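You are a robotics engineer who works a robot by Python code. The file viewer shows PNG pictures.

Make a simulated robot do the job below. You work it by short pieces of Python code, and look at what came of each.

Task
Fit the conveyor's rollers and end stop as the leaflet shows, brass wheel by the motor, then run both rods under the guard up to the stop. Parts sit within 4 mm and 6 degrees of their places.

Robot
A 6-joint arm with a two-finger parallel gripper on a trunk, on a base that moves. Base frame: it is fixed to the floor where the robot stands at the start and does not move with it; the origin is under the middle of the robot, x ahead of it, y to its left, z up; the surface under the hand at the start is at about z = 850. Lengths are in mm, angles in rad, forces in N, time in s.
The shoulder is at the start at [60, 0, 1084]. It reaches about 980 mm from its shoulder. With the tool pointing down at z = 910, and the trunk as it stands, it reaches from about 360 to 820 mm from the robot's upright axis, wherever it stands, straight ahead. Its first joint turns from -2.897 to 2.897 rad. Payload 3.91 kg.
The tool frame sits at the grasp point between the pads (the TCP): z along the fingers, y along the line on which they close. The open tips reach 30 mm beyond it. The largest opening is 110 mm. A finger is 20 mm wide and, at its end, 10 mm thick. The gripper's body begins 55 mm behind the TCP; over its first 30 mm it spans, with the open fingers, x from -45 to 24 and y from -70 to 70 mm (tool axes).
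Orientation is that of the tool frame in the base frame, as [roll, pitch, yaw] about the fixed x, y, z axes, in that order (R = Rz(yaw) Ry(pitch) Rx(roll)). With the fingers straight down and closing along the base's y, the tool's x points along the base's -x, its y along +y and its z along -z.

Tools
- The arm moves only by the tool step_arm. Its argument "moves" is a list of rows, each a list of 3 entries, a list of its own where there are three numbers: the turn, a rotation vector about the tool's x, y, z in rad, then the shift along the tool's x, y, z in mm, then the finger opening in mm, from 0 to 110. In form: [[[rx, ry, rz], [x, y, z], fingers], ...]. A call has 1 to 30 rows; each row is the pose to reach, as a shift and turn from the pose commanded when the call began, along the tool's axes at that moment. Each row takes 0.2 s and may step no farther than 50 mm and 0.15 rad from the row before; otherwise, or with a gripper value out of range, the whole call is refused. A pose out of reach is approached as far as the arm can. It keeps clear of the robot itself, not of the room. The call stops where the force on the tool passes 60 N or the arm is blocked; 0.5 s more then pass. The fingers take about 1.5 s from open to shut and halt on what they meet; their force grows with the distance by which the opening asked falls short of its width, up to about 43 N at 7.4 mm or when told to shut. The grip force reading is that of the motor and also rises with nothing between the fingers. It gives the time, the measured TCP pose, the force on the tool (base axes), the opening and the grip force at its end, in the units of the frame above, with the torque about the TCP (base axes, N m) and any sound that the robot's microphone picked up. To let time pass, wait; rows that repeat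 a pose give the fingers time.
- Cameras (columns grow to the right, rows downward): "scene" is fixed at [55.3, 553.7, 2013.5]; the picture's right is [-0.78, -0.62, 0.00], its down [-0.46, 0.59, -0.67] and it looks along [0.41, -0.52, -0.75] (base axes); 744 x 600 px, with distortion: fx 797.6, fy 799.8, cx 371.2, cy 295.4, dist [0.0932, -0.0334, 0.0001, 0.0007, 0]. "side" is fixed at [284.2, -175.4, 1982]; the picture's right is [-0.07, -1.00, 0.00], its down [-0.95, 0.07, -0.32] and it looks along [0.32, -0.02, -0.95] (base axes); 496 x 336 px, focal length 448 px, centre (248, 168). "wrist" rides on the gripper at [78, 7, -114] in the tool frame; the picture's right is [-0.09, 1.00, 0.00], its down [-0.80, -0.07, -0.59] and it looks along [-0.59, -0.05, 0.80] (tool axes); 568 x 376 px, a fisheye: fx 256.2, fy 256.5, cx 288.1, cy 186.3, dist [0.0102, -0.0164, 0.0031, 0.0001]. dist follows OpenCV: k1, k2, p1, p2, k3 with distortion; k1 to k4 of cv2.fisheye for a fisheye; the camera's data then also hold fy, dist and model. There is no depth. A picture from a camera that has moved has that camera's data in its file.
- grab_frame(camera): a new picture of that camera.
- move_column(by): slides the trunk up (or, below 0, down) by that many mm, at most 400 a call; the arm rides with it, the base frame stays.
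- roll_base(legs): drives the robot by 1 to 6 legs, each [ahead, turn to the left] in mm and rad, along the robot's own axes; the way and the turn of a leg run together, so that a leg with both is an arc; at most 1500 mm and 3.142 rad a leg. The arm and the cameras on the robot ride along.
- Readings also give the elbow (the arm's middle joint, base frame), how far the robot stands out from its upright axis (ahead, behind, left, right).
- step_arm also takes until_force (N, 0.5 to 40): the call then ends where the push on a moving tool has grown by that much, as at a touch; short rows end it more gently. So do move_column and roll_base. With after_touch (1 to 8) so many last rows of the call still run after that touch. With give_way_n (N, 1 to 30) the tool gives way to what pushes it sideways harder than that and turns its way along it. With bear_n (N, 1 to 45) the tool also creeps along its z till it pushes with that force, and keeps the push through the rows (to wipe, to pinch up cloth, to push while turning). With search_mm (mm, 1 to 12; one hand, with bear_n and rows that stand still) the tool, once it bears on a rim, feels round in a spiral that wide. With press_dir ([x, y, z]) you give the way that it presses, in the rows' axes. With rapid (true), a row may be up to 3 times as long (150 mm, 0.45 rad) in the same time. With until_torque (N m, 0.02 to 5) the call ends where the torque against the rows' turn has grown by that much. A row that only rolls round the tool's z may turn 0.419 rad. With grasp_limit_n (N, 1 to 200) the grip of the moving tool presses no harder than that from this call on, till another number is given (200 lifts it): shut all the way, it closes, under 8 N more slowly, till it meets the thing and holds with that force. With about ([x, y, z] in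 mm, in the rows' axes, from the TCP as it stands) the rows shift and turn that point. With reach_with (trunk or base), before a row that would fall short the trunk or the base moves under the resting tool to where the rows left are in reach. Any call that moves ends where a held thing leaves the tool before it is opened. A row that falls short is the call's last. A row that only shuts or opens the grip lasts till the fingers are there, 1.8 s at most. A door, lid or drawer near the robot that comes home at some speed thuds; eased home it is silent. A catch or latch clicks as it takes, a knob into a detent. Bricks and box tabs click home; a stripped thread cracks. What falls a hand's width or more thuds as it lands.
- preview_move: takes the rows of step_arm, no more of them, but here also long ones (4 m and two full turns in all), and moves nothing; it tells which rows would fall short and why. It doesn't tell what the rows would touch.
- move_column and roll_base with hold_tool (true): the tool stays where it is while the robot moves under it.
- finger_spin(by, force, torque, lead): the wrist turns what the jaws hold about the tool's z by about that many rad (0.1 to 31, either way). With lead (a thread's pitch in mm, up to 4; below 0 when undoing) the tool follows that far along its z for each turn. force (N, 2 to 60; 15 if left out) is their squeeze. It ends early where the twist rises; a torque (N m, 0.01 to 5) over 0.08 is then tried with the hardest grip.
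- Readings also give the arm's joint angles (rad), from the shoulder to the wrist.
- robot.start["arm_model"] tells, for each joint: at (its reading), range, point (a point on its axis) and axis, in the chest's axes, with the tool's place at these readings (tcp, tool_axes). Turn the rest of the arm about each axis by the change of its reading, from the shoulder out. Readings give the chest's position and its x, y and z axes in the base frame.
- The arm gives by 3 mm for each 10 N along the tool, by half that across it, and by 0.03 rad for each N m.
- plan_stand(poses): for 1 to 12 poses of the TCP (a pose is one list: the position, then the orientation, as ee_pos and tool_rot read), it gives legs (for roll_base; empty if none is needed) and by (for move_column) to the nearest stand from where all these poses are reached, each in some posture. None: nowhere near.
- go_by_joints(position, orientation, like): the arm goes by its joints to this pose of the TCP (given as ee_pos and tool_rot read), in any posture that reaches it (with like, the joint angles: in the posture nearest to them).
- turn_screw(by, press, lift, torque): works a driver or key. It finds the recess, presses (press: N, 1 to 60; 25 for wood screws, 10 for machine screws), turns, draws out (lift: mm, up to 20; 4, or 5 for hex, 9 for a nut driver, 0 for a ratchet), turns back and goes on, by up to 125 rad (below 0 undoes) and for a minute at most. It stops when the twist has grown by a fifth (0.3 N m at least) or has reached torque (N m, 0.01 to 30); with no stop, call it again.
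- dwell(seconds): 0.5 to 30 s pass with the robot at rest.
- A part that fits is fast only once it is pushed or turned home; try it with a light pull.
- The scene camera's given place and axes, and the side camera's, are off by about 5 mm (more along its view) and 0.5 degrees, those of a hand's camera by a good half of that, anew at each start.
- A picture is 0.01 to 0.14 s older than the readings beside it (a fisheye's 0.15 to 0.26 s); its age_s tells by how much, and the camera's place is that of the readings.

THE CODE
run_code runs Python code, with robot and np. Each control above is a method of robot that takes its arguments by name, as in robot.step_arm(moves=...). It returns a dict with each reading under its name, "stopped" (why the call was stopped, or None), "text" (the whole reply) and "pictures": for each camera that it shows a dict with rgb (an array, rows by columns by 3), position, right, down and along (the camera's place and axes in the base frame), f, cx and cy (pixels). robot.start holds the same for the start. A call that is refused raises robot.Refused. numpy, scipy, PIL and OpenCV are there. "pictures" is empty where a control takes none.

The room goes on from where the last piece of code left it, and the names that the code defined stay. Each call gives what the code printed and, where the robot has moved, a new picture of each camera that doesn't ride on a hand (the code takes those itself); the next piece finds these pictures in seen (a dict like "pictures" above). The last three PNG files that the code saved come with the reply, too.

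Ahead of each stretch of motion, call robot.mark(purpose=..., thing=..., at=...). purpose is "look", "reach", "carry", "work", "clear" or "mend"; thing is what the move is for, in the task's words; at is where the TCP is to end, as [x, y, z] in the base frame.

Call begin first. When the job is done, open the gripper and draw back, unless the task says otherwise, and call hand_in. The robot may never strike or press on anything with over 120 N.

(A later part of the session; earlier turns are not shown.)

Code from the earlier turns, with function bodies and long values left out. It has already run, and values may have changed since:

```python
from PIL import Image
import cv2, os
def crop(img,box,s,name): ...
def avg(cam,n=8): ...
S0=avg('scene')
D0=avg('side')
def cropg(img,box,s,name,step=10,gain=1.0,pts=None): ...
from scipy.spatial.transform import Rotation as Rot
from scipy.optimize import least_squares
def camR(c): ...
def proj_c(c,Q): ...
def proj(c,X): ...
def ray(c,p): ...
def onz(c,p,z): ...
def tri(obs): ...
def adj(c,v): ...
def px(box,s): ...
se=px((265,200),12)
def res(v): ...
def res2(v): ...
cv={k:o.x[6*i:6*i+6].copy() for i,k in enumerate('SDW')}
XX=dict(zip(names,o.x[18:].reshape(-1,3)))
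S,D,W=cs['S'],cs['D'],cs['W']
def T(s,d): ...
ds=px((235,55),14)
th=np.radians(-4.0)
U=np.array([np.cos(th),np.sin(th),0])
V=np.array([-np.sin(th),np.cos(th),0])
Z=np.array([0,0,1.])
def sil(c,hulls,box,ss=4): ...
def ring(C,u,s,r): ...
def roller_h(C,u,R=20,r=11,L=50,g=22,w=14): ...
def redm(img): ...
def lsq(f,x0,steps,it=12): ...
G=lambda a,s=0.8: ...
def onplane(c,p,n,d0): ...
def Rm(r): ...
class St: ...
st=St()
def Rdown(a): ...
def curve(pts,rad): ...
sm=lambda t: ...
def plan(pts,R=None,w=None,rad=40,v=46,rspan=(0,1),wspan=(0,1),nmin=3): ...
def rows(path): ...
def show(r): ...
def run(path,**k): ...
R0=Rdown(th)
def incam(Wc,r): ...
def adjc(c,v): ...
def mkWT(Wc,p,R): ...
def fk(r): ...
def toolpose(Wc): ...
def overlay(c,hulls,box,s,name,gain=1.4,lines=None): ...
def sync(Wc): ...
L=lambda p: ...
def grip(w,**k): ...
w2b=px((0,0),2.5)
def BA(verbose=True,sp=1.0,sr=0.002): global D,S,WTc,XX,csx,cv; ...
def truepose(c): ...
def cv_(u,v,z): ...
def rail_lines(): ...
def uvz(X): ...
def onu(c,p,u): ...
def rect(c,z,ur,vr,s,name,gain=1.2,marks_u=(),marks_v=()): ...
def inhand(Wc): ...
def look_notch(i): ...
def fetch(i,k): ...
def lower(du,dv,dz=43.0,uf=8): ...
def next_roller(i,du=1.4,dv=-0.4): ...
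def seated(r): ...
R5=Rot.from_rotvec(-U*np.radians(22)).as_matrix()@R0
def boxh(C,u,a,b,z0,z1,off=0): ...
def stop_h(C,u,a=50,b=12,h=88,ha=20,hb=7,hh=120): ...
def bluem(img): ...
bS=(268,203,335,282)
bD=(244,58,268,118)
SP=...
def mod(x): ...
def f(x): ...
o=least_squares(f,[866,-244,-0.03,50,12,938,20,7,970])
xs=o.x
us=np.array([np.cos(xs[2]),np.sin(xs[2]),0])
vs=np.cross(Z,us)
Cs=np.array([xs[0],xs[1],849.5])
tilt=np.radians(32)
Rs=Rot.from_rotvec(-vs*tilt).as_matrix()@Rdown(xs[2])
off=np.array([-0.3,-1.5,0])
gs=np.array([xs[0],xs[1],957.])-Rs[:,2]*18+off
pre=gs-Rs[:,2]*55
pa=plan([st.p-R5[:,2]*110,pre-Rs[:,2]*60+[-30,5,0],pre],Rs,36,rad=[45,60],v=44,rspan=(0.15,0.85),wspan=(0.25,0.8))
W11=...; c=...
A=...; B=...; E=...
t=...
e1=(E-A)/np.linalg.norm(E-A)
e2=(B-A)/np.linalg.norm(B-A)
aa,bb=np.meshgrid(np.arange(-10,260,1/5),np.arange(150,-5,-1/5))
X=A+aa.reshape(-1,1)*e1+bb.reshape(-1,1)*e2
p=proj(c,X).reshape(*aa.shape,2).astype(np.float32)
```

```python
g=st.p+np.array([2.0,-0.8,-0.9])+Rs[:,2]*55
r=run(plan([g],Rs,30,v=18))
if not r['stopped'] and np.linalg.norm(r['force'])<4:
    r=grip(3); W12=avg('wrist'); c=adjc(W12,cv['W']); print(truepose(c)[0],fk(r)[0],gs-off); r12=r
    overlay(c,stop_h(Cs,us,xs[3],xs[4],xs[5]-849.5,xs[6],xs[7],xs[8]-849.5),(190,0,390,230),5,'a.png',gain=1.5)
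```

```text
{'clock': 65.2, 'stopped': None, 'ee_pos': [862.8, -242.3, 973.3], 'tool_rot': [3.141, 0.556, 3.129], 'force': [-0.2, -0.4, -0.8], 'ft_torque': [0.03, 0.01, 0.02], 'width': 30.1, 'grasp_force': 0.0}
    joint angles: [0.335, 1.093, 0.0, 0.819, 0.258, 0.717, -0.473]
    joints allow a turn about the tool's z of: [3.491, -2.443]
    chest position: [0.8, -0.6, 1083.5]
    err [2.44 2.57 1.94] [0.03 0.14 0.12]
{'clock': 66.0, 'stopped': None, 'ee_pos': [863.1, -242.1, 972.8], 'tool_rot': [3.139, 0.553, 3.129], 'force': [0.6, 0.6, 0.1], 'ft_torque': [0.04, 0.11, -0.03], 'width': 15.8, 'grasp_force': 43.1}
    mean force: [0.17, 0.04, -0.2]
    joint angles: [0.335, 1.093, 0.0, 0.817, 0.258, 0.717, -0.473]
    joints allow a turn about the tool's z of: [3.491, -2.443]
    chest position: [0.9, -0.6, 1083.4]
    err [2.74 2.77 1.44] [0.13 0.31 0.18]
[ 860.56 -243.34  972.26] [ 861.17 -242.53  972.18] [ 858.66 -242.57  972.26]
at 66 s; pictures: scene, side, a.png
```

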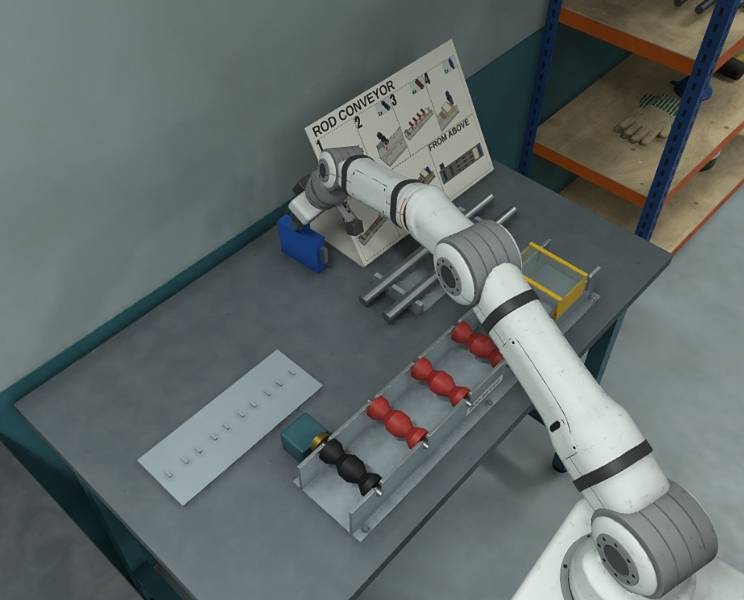

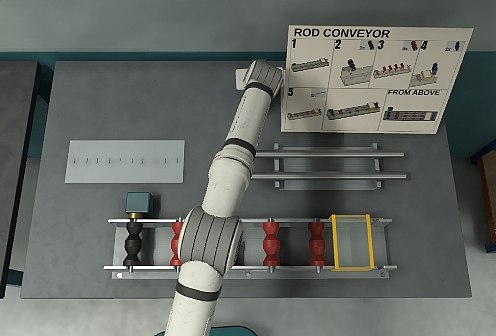

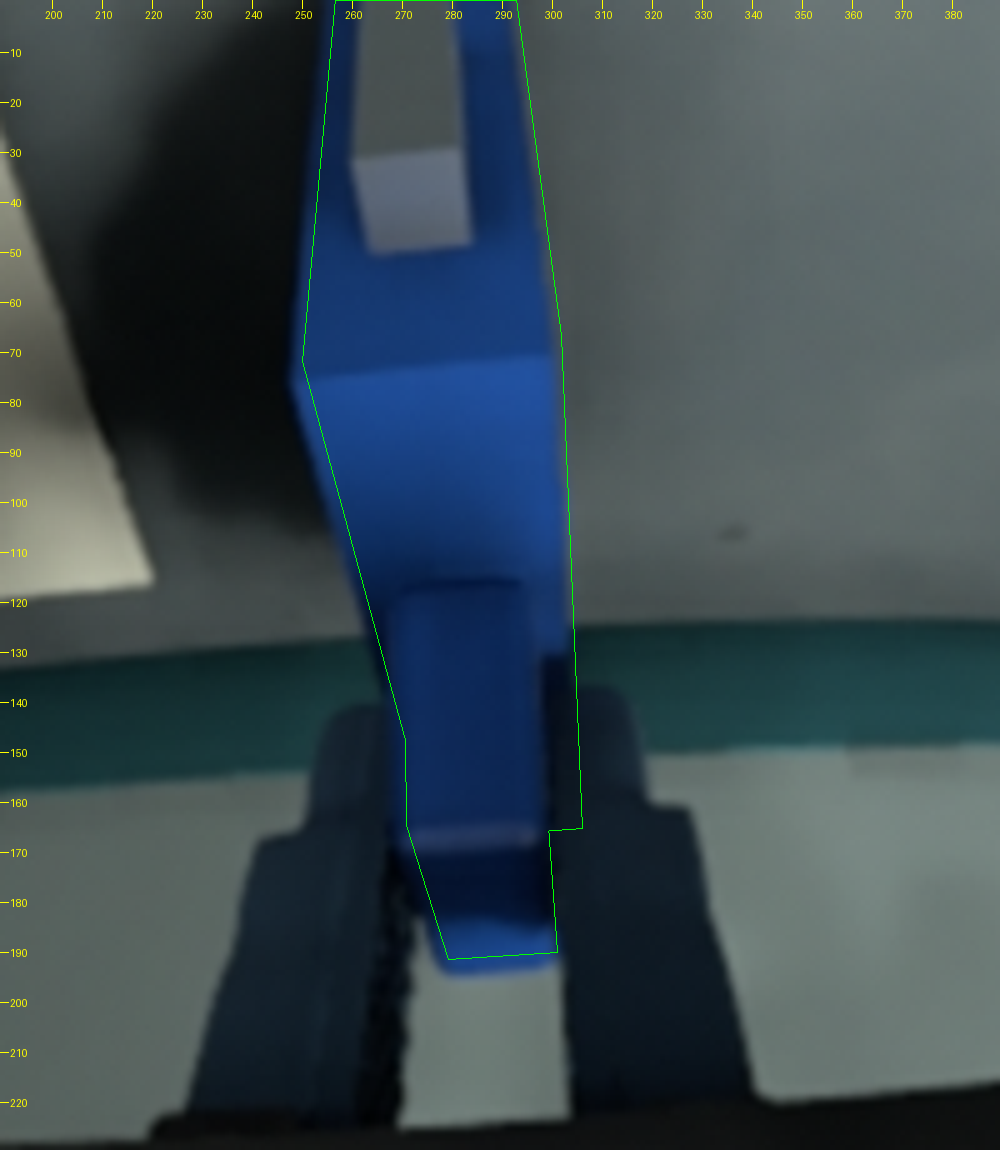

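```python
Rt=Rot.from_rotvec(-V*tilt).as_matrix()@R0
off=np.array([-0.7,-1.5,-0.3])
hv=cv_(-7.2,-580.2,1053)+off
robot.mark(purpose='carry',thing='end stop',at=L(cv_(-7.2,-580.2,975)))
pa=plan([st.p+[0,0,45],[700,-255,1115],[hv[0],hv[1],1125],hv],Rt,rad=[30,110,35],v=44,rspan=(0.2,0.8))
t=robot.preview_move(moves=rows(pa))['text']; print(len(pa),t)
print(np.array([uvz(p) for p,_,_ in pa]))
if 'every row' in t:
    r=run(pa); W13=avg('wrist'); c=adjc(W13,cv['W']); print(uvz(truepose(c)[0]),uvz(fk(r)[0]),uvz(r['ee_pos']))
    S13=adj(avg('scene',6),cv['S']); D13=adj(avg('side',6),cv['D'])
    Cq=cv_(0,-580.2,849.5+81.5); H=stop_h(Cq,U,51,12,87.7,19,8,120.4)+[boxh(Cq,U,63,5,32,72)]
    overlay(c,H,(0,0,568,240),2.6,'a.png',gain=1.5,lines=rail_lines())
    overlay(S13,H,(510,170,640,320),8,'b.png',gain=1.5,lines=rail_lines())
    overlay(D13,H,(330,195,430,290),10,'c.png',gain=1.5,lines=rail_lines())
```

```text
18 every row is in reach
[[ 412.91 -300.44  978.53]
 [ 411.43 -300.64  999.93]
 [ 392.04 -303.23 1029.02]
 [ 355.83 -308.08 1051.72]
 [ 319.39 -313.5  1073.91]
 [ 282.39 -324.81 1092.53]
 [ 245.98 -343.21 1105.95]
 [ 211.42 -367.36 1114.17]
 [ 179.34 -395.73 1117.79]
 [ 148.8  -426.01 1119.01]
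 [ 118.31 -456.33 1120.18]
 [  87.82 -486.65 1121.34]
 [  57.33 -516.98 1122.51]
 [  26.84 -547.3  1123.68]
 [  -2.06 -576.05 1115.32]
 [  -7.79 -581.75 1081.38]
 [  -7.79 -581.75 1059.87]
 [  -7.79 -581.75 1052.7 ]]
{'clock': 70.1, 'stopped': None, 'ee_pos': [420.8, -494.0, 1053.4], 'tool_rot': [3.141, 0.557, 3.072], 'force': [0.0, -0.8, -3.6], 'ft_torque': [-0.01, 0.02, -0.01], 'width': 15.8, 'grasp_force': 43.1}
    joint angles: [1.091, 0.504, 0.0, 1.696, 0.712, 0.763, -1.503]
    joints allow a turn about the tool's z of: [4.538, -1.396]
    chest position: [0.8, -0.8, 1083.5]
    err [-0.26  2.14  0.7 ] [0.03 0.08 0.03]
[  -9.46 -580.35 1054.64] [  -8.01 -578.95 1054.44] [  -8.2  -579.63 1053.4 ]
at 70 s; pictures: scene, side, a.png, b.png, c.png
```

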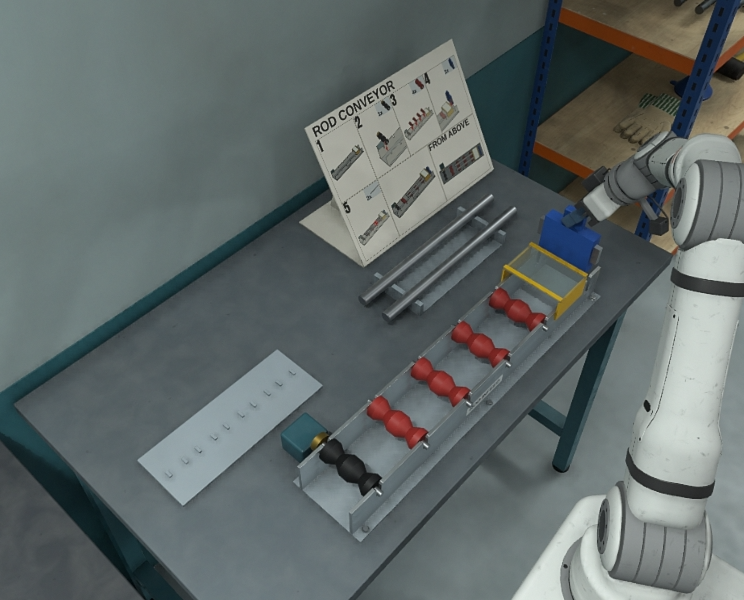

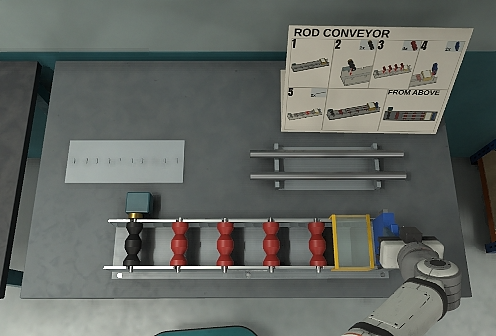

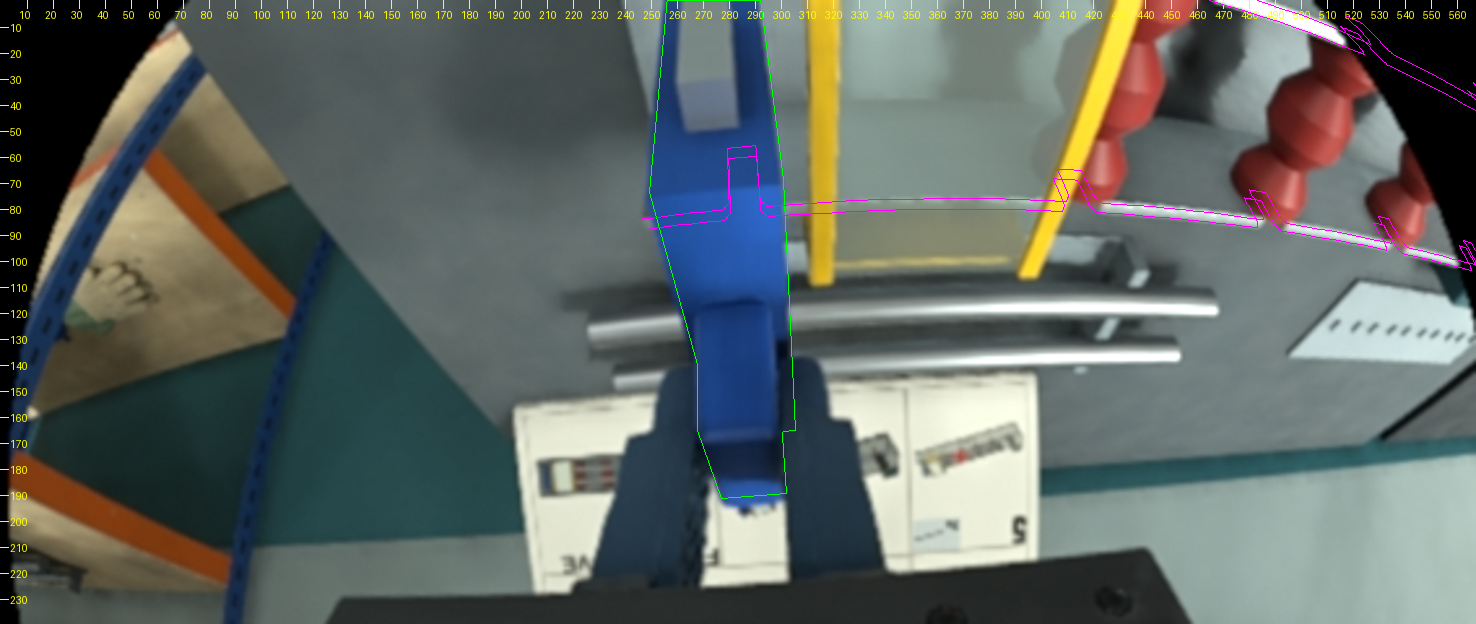

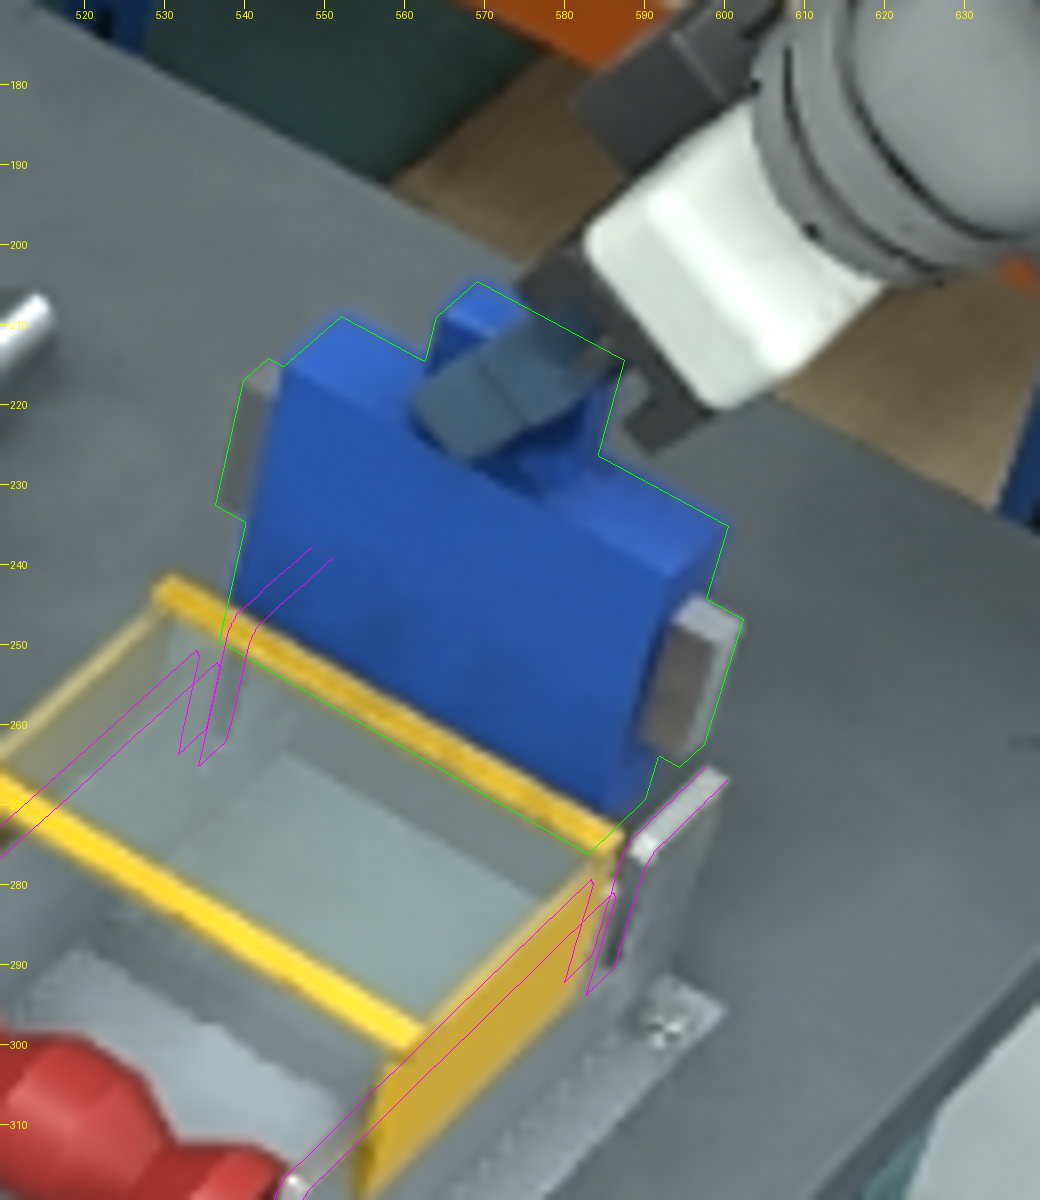

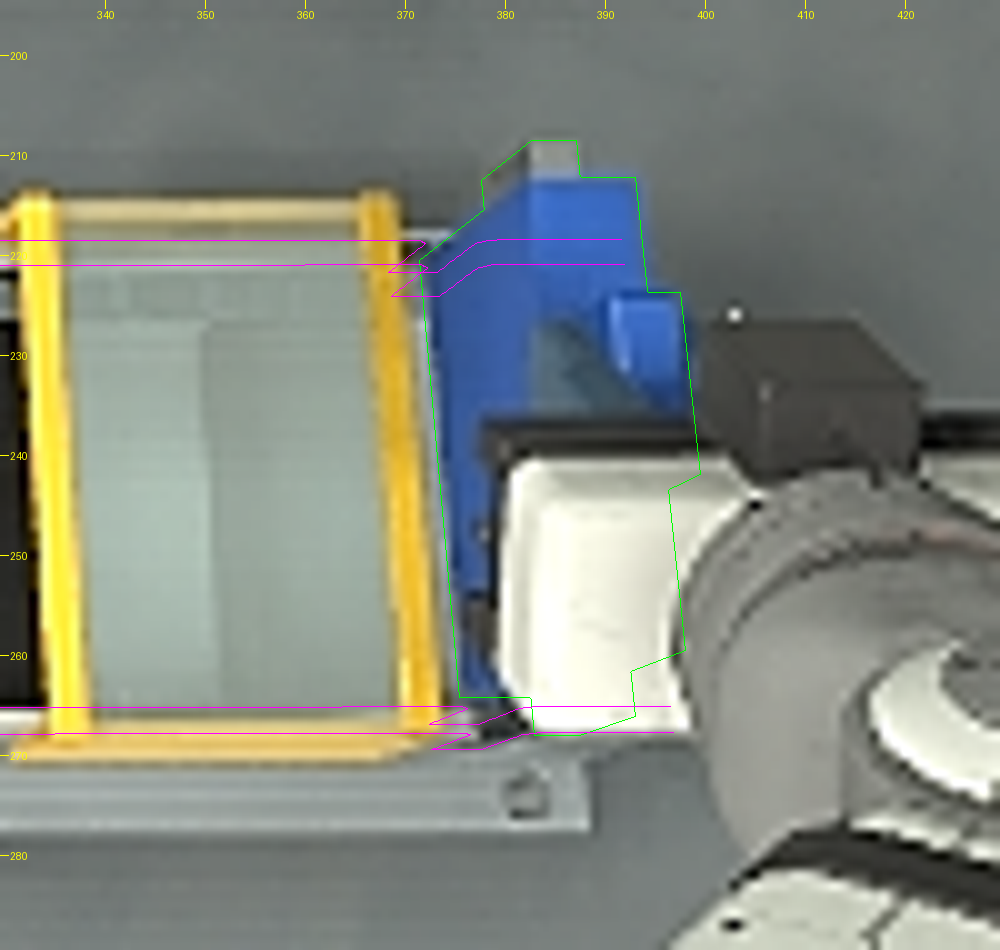

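```python
S13=adj(avg('scene',12),cv['S']); D13=adj(avg('side',12),cv['D'])
from scipy.ndimage import map_coordinates
def edge(c,A,B,chan,half=3.0):
    P=proj(c,np.linspace(A,B,25)); t=P[-1]-P[0]; t/=np.linalg.norm(t); n=np.array([-t[1],t[0]])
    s=np.linspace(-half,half,61); im=chan(c['rgb'])
    pr=np.array([map_coordinates(im,[(P+n*k)[:,1],(P+n*k)[:,0]],order=3).mean() for k in s])
    g=np.abs(np.gradient(pr)); g=np.where(g>0.5*g.max(),g,0); i=np.argmax(g); lo=i; hi=i
    while lo>0 and g[lo-1]>0: lo-=1
    while hi<60 and g[hi+1]>0: hi+=1
    d=(g[lo:hi+1]*s[lo:hi+1]).sum()/g[lo:hi+1].sum(); M=(np.array(A)+B)/2
    J=np.array([(proj(c,M+e)[0]-proj(c,M)[0])@n for e in (U,V,Z)]); return d,J
lum=lambda im:im@np.array([.3,.59,.11]); blu=lambda im:im[...,2]-im[...,0]
z0=931.; v0=-580.2
q=lambda u,v,z:cv_(u,v0+v,z0+z)
E=[('S top back far',S13,q(48,-12,87.7),q(32,-12,87.7)),('S top back near',S13,q(-24,-12,87.7),q(-48,-12,87.7)),('S far top end',S13,q(51,9,87.7),q(51,-10,87.7)),
('S far vertical',S13,q(51,12,78),q(51,12,18)),('S near back vert',S13,q(-51,-12,85),q(-51,-12,72)),('S near tab end',S13,q(-63,-5,68),q(-63,-5,36)),('S far tab end',S13,q(63,5,68),q(63,5,36)),
('D far top end',D13,q(51,-2,87.7),q(51,-10,87.7)),('D far tab end',D13,q(63,3,72),q(63,-3,72)),('D back top',D13,q(48,-12,87.7),q(30,-12,87.7)),('D front bottom',D13,q(30,12,0),q(-40,12,0)),('D front top',D13,q(48,12,87.7),q(25,12,87.7)),('D handle far',D13,q(19,5,120.4),q(19,-5,120.4))]
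for n,c_,A,B in E:
    d,J=edge(c_,A,B,lum,2); d2,_=edge(c_,A,B,blu,2.5); k=np.linalg.norm(J); print(n,'mm lum %.1f blue %.1f'%(d/k,d2/k),J/k)
cropg(D13['rgb'],(360,200,410,275),14,'a.png',gain=1.3); cropg(S13['rgb'],(525,195,615,300),10,'b.png',gain=1.5)
c=adjc(W13,cv['W'])
for n,A,B in [('far rail in',cv_(52,-420,920.8),cv_(52,-350,920.8)),('far rail out',cv_(58,-420,920.8),cv_(58,-350,920.8)),('near rail in',cv_(-52,-385,920.8),cv_(-52,-350,920.8))]:
    d,J=edge(c,A,B,lum,2); k=np.linalg.norm(J); print(n,d/k,J/k)
```

```text
S top back far mm lum -1.0 blue -1.3 [-0.    0.69 -0.72]
S top back near mm lum -1.0 blue -1.2 [-0.    0.69 -0.72]
S far top end mm lum -0.4 blue -0.8 [-0.89  0.   -0.45]
S far vertical mm lum -0.1 blue -0.1 [ 0.9   0.44 -0.  ]
S near back vert mm lum -0.1 blue 0.2 [ 0.93  0.36 -0.  ]
S near tab end mm lum 0.0 blue 3.1 [ 0.94  0.35 -0.  ]
S far tab end mm lum 0.0 blue -4.2 [ 0.89  0.45 -0.  ]
D far top end mm lum 0.4 blue 0.1 [-0.98  0.   -0.22]
D far tab end mm lum -0.0 blue 5.1 [-0.97  0.   -0.23]
D back top mm lum -0.2 blue -0.4 [-0.    0.95 -0.32]
D front bottom mm lum -1.0 blue 3.2 [ 0.    0.96 -0.27]
D front top mm lum -0.1 blue 1.1 [-0.    0.96 -0.3 ]
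D handle far mm lum 1.6 blue -0.0 [-0.98  0.   -0.2 ]
far rail in -0.9063228673498782 [0.71 0.   0.7 ]
far rail out -0.23330311097246412 [0.7  0.   0.71]
near rail in -0.19414886066746093 [0.92 0.   0.4 ]
at 70 s; pictures: a.png, b.png
```

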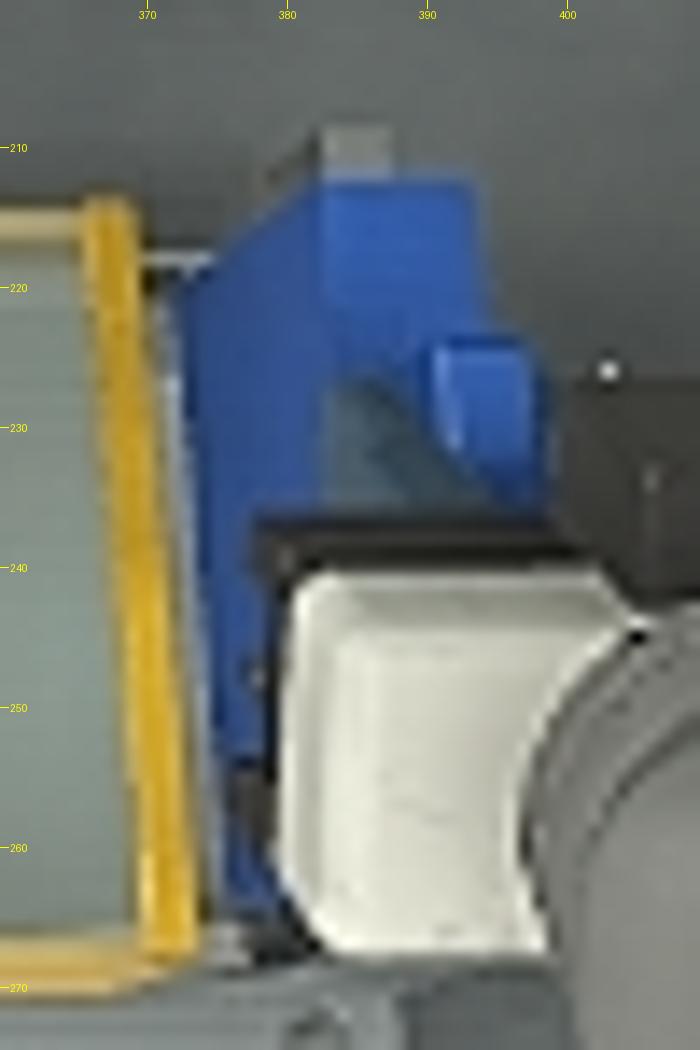

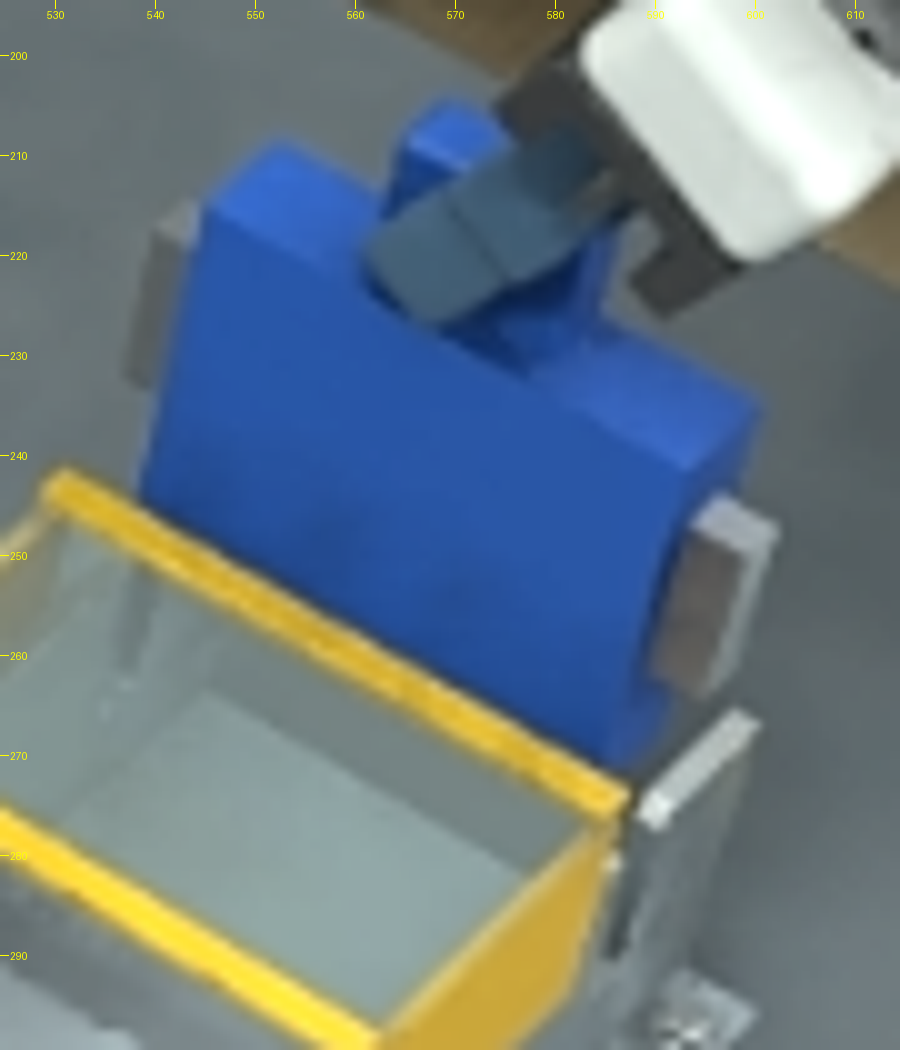

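```python
p0=st.p.copy()
pa=[(p0-Z*dz,st.R.copy(),st.w) for dz in [3,7,11,15,20,25,30,35,40,45,50,55,60,65,70,74,77,79,80,80]]
r=run(pa,until_force=10); print(uvz(fk(r)[0]))
S14=adj(avg('scene',6),cv['S']); dz=1054-fk(r)[0][2]; print(dz)
Cq=cv_(0,-580.2,932.5-dz); H=stop_h(Cq,U,51,12,87.7,19,8,120.4)+[boxh(Cq,U,63,5,32,72)]
overlay(S14,H,(510,200,640,320),9,'b.png',gain=1.5)
W14=avg('wrist',4); cropg(W14['rgb'],(150,0,450,230),4.5,'a.png',gain=1.4)
```

```text
{'clock': 74.3, 'stopped': None, 'ee_pos': [422.1, -494.2, 976.4], 'tool_rot': [-3.14, 0.557, 3.074], 'force': [2.4, -0.8, 2.8], 'ft_torque': [0.01, 0.11, -0.05], 'width': 15.8, 'grasp_force': 43.1}
    joint angles: [1.091, 0.618, 0.0, 1.749, 0.85, 0.642, -1.684]
    joints allow a turn about the tool's z of: [4.712, -1.222]
    chest position: [0.7, -0.5, 1083.5]
    err [1.04 1.94 3.7 ] [-0.07  0.09  0.08]
[  -7.79 -579.96  975.63]
78.36786710203262
at 74 s; pictures: scene, side, b.png, a.png
```

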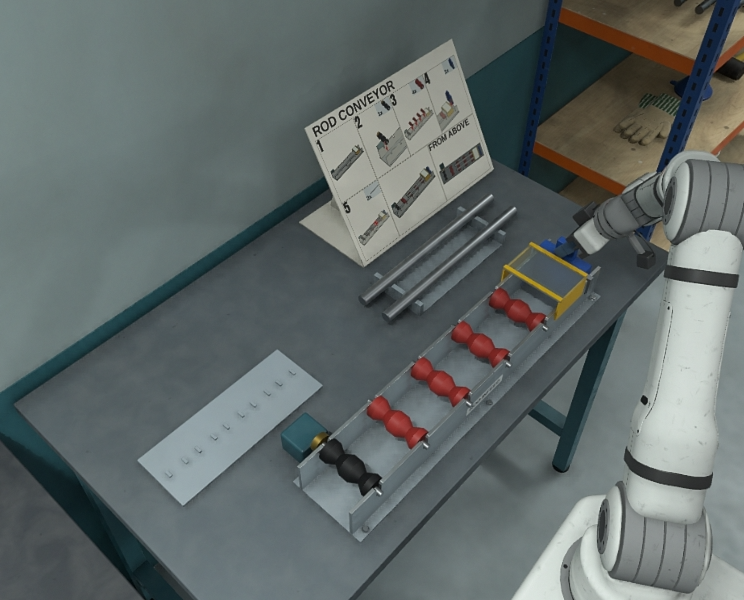

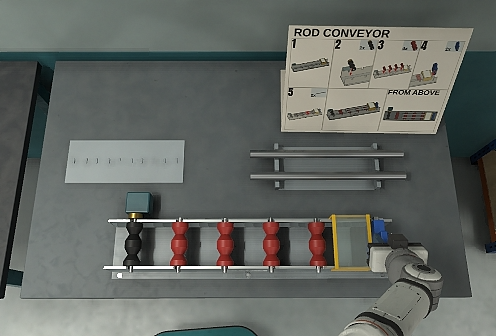

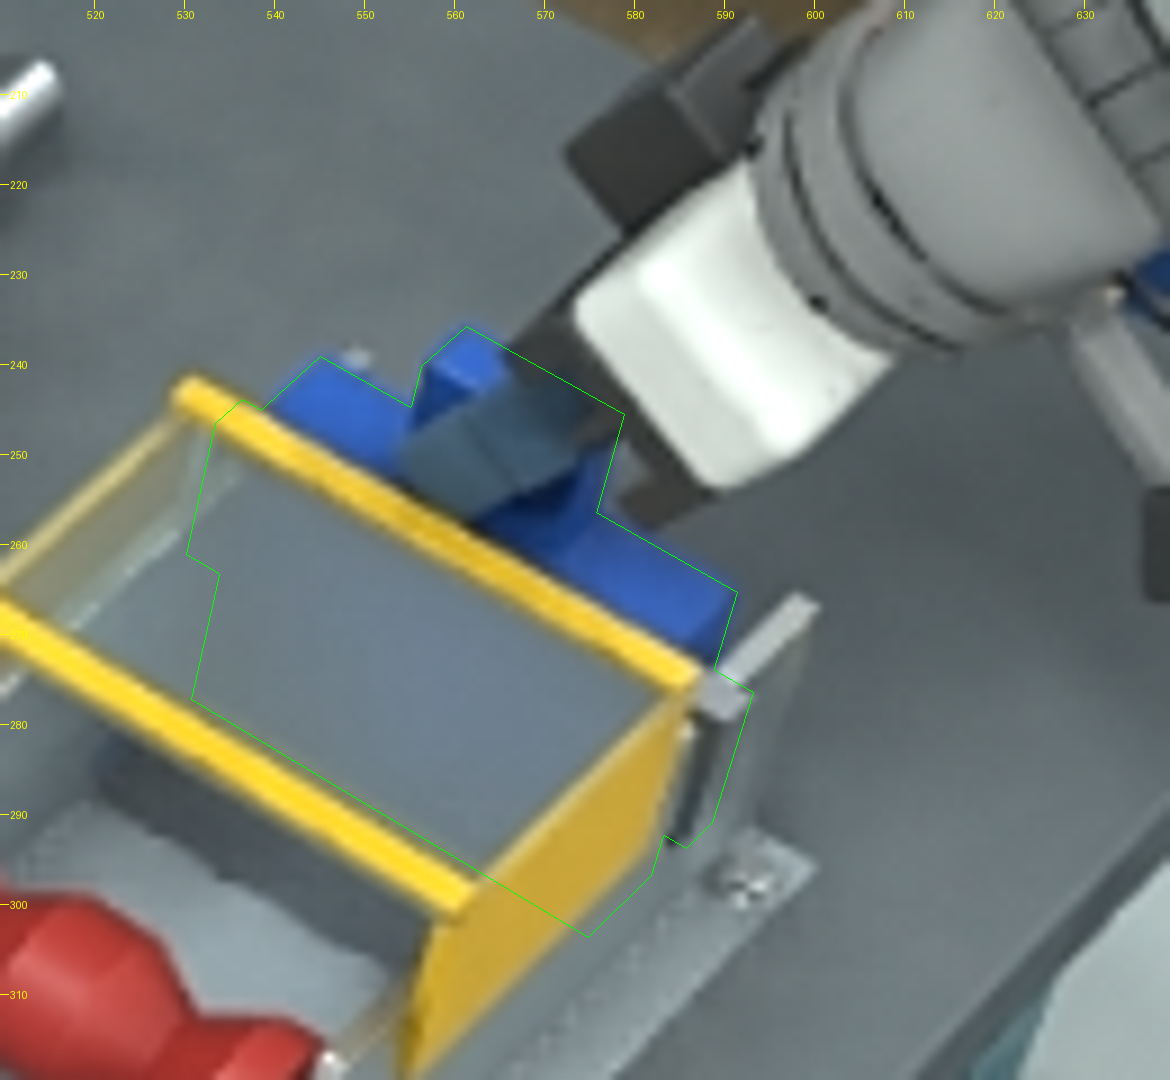

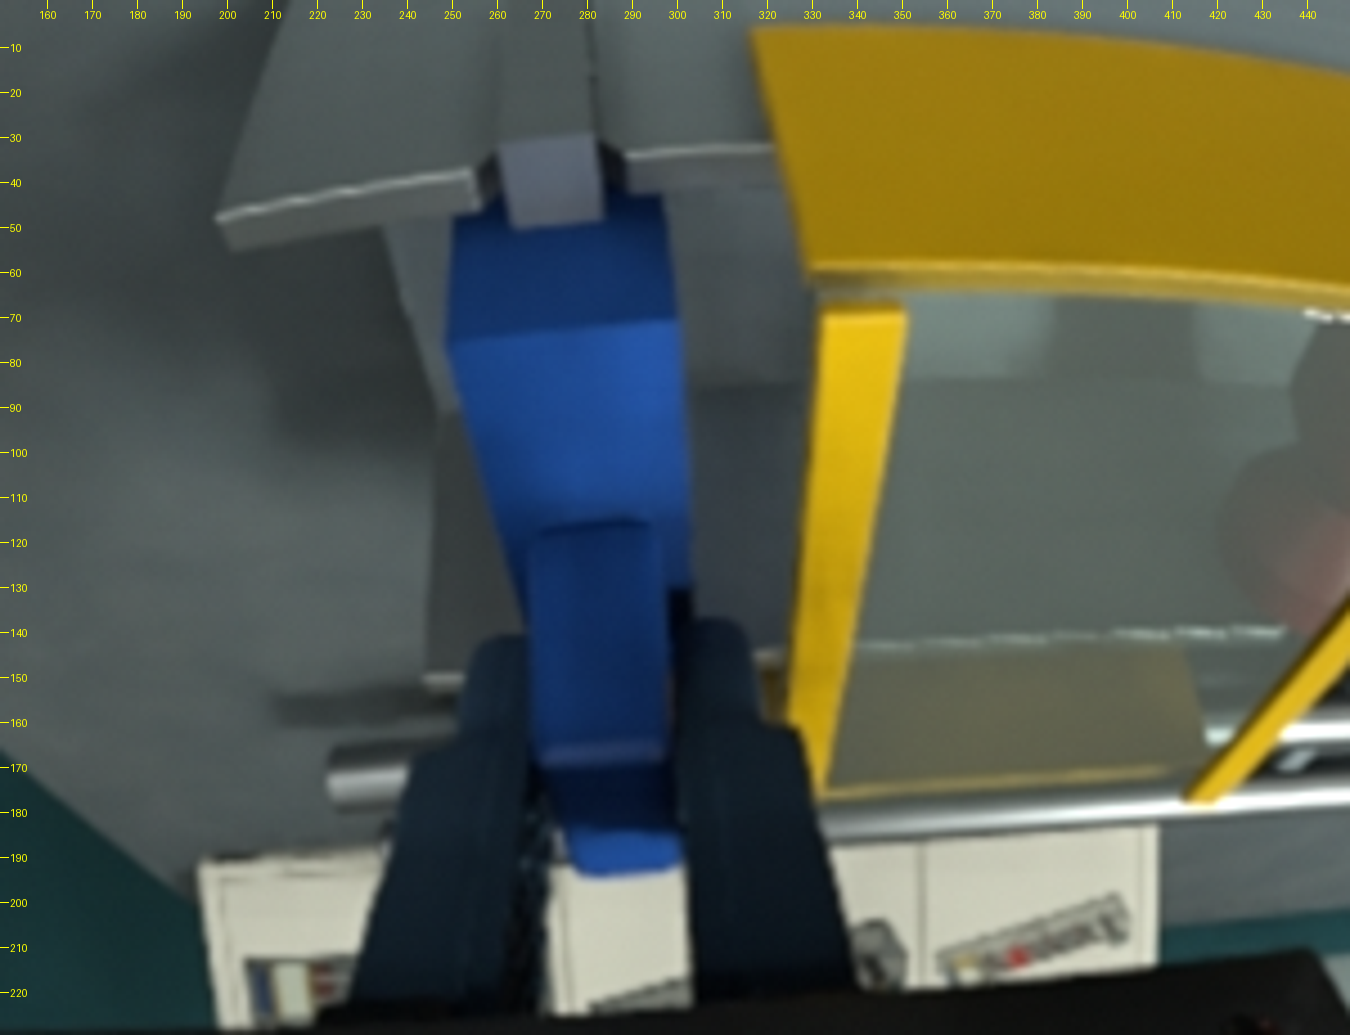

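```python
print(uvz(XX['rodA']),uvz(XX['rodB']))
def rod_h(u,v,z,r=10,Lh=200): 
    C=cv_(u,v,z); s=np.linspace(-Lh,Lh,21); return [np.r_[ring(C,V,a,r),ring(C,V,b,r)] for a,b in zip(s[:-1],s[1:])]
H=rod_h(179,-480.3,880)+rod_h(239,-480.3,880)
overlay(adjc(W13,cv['W']),H,(210,80,480,170),5.4,'a.png',gain=1.3)
overlay(S13,H,(350,185,530,330),7,'b.png',gain=1.4)
overlay(D13,H,(240,135,415,195),8,'c.png',gain=1.3)
```

```text
[ 179.24 -280.45  880.51] [ 238.8  -280.17  880.52]
at 74 s; pictures: a.png, b.png, c.png
```

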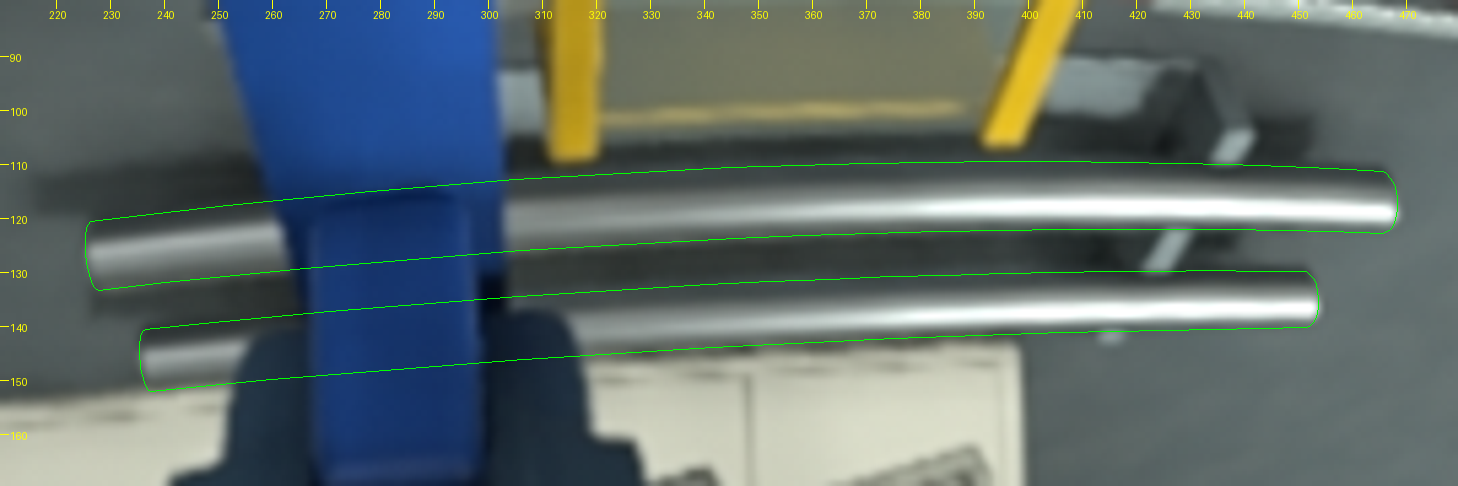

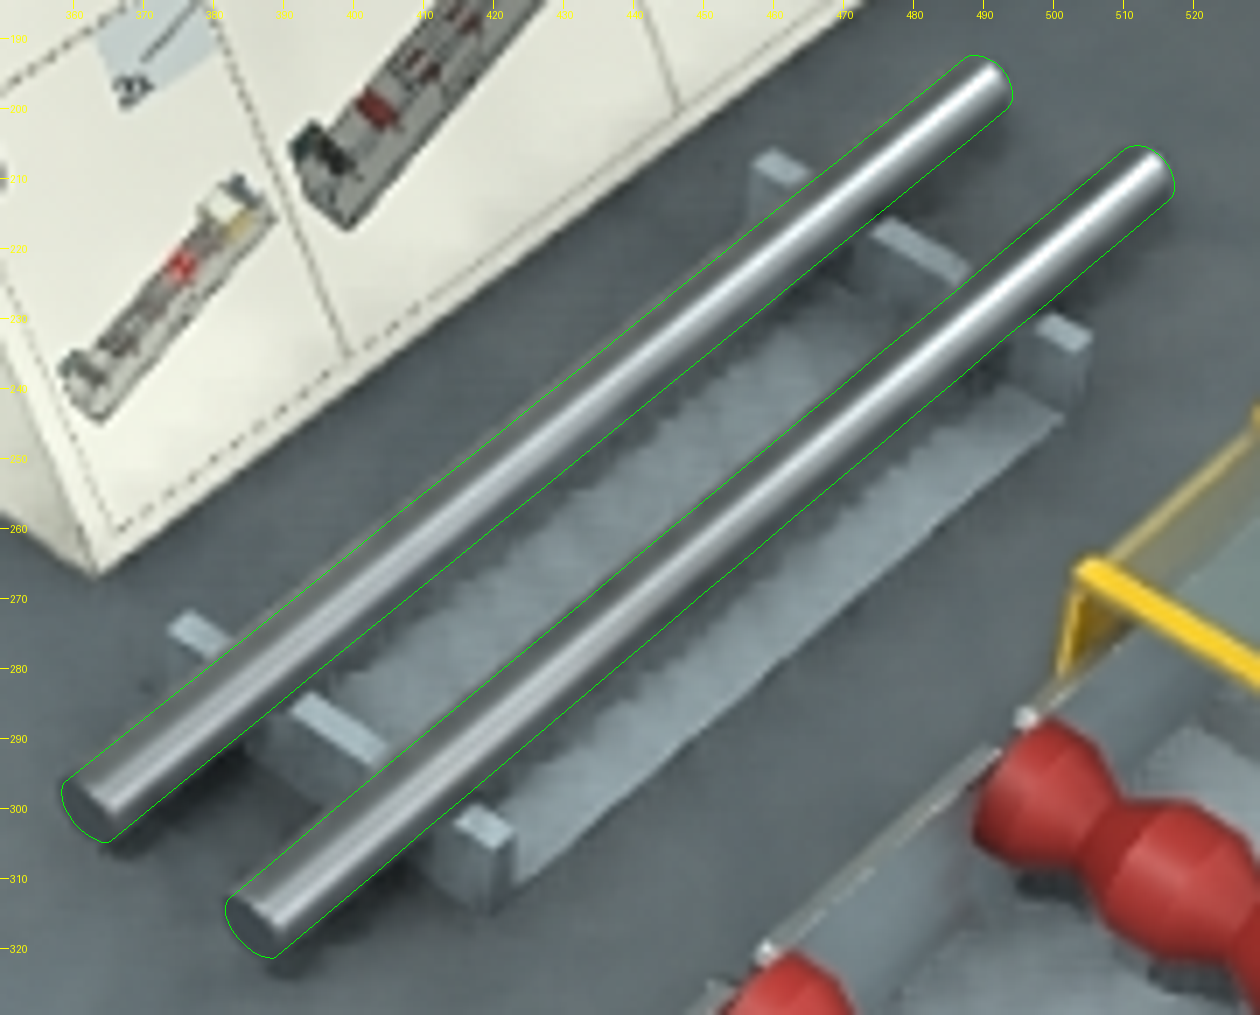

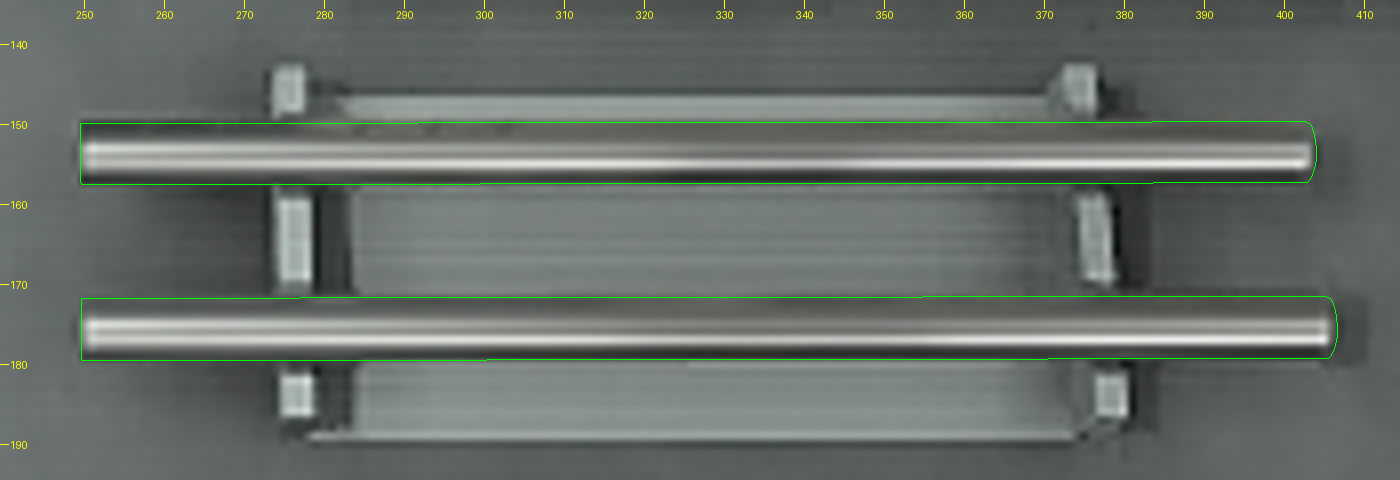

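```python
Rr=Rdown(th-np.pi/2); print(Rr[:,0])
off=np.array([-0.7,-1.5,-0.5])
gA=cv_(179,-480.3,880+20.5)+off
robot.mark(purpose='clear',thing='end stop',at=L(st.p)); grip(21)
pa=plan([st.p+[0,0,75],gA+[0,0,125],gA],Rr,42,rad=[35,75],v=40,rspan=(0.11,0.86),wspan=(0.14,0.7))
t=robot.preview_move(moves=rows(pa))['text']; print(len(pa),t)
if 'every row' in t:
    robot.mark(purpose='reach',thing='rod',at=L(gA))
    r=run(pa); W15=avg('wrist',4); c=adjc(W15,cv['W']); print(uvz(truepose(c)[0]),uvz(fk(r)[0]))
    overlay(c,rod_h(179,-480.3,880)[:17]+rod_h(239,-480.3,880)[:17],(100,0,460,240),4,'a.png',gain=1.3)
```

```text
[0.07 1.   0.  ]
{'clock': 75.5, 'stopped': None, 'ee_pos': [422.4, -494.6, 976.1], 'tool_rot': [-3.141, 0.556, 3.073], 'force': [0.4, -0.4, -1.1], 'ft_torque': [-0.03, -0.01, 0.0], 'width': 20.6, 'grasp_force': 0.1}
    mean force: [0.1, -0.92, -0.67]
    joint angles: [1.089, 0.618, 0.0, 1.747, 0.845, 0.644, -1.677]
    joints allow a turn about the tool's z of: [4.712, -1.222]
    chest position: [0.7, -0.9, 1083.5]
    err [1.34 1.54 3.4 ] [-0.02  0.15  0.05]
22 every row is in reach
{'clock': 80.3, 'stopped': None, 'ee_pos': [615.2, -406.5, 901.3], 'tool_rot': [3.141, -0.002, 1.504], 'force': [0.3, -0.2, -0.8], 'ft_torque': [0.03, 0.0, 0.0], 'width': 40.6, 'grasp_force': 0.1}
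    joint angles: [0.634, 0.991, 0.0, 1.141, 0.002, 1.009, 1.004]
    joints allow a turn about the tool's z of: [1.92, -4.014]
    chest position: [0.9, -0.5, 1083.5]
    err [1.43 2.97 1.3 ] [ 0.11 -0.04  0.17]
[ 179.51 -480.09  901.23] [ 179.59 -480.03  901.13]
at 80 s; pictures: scene, side, a.png
```

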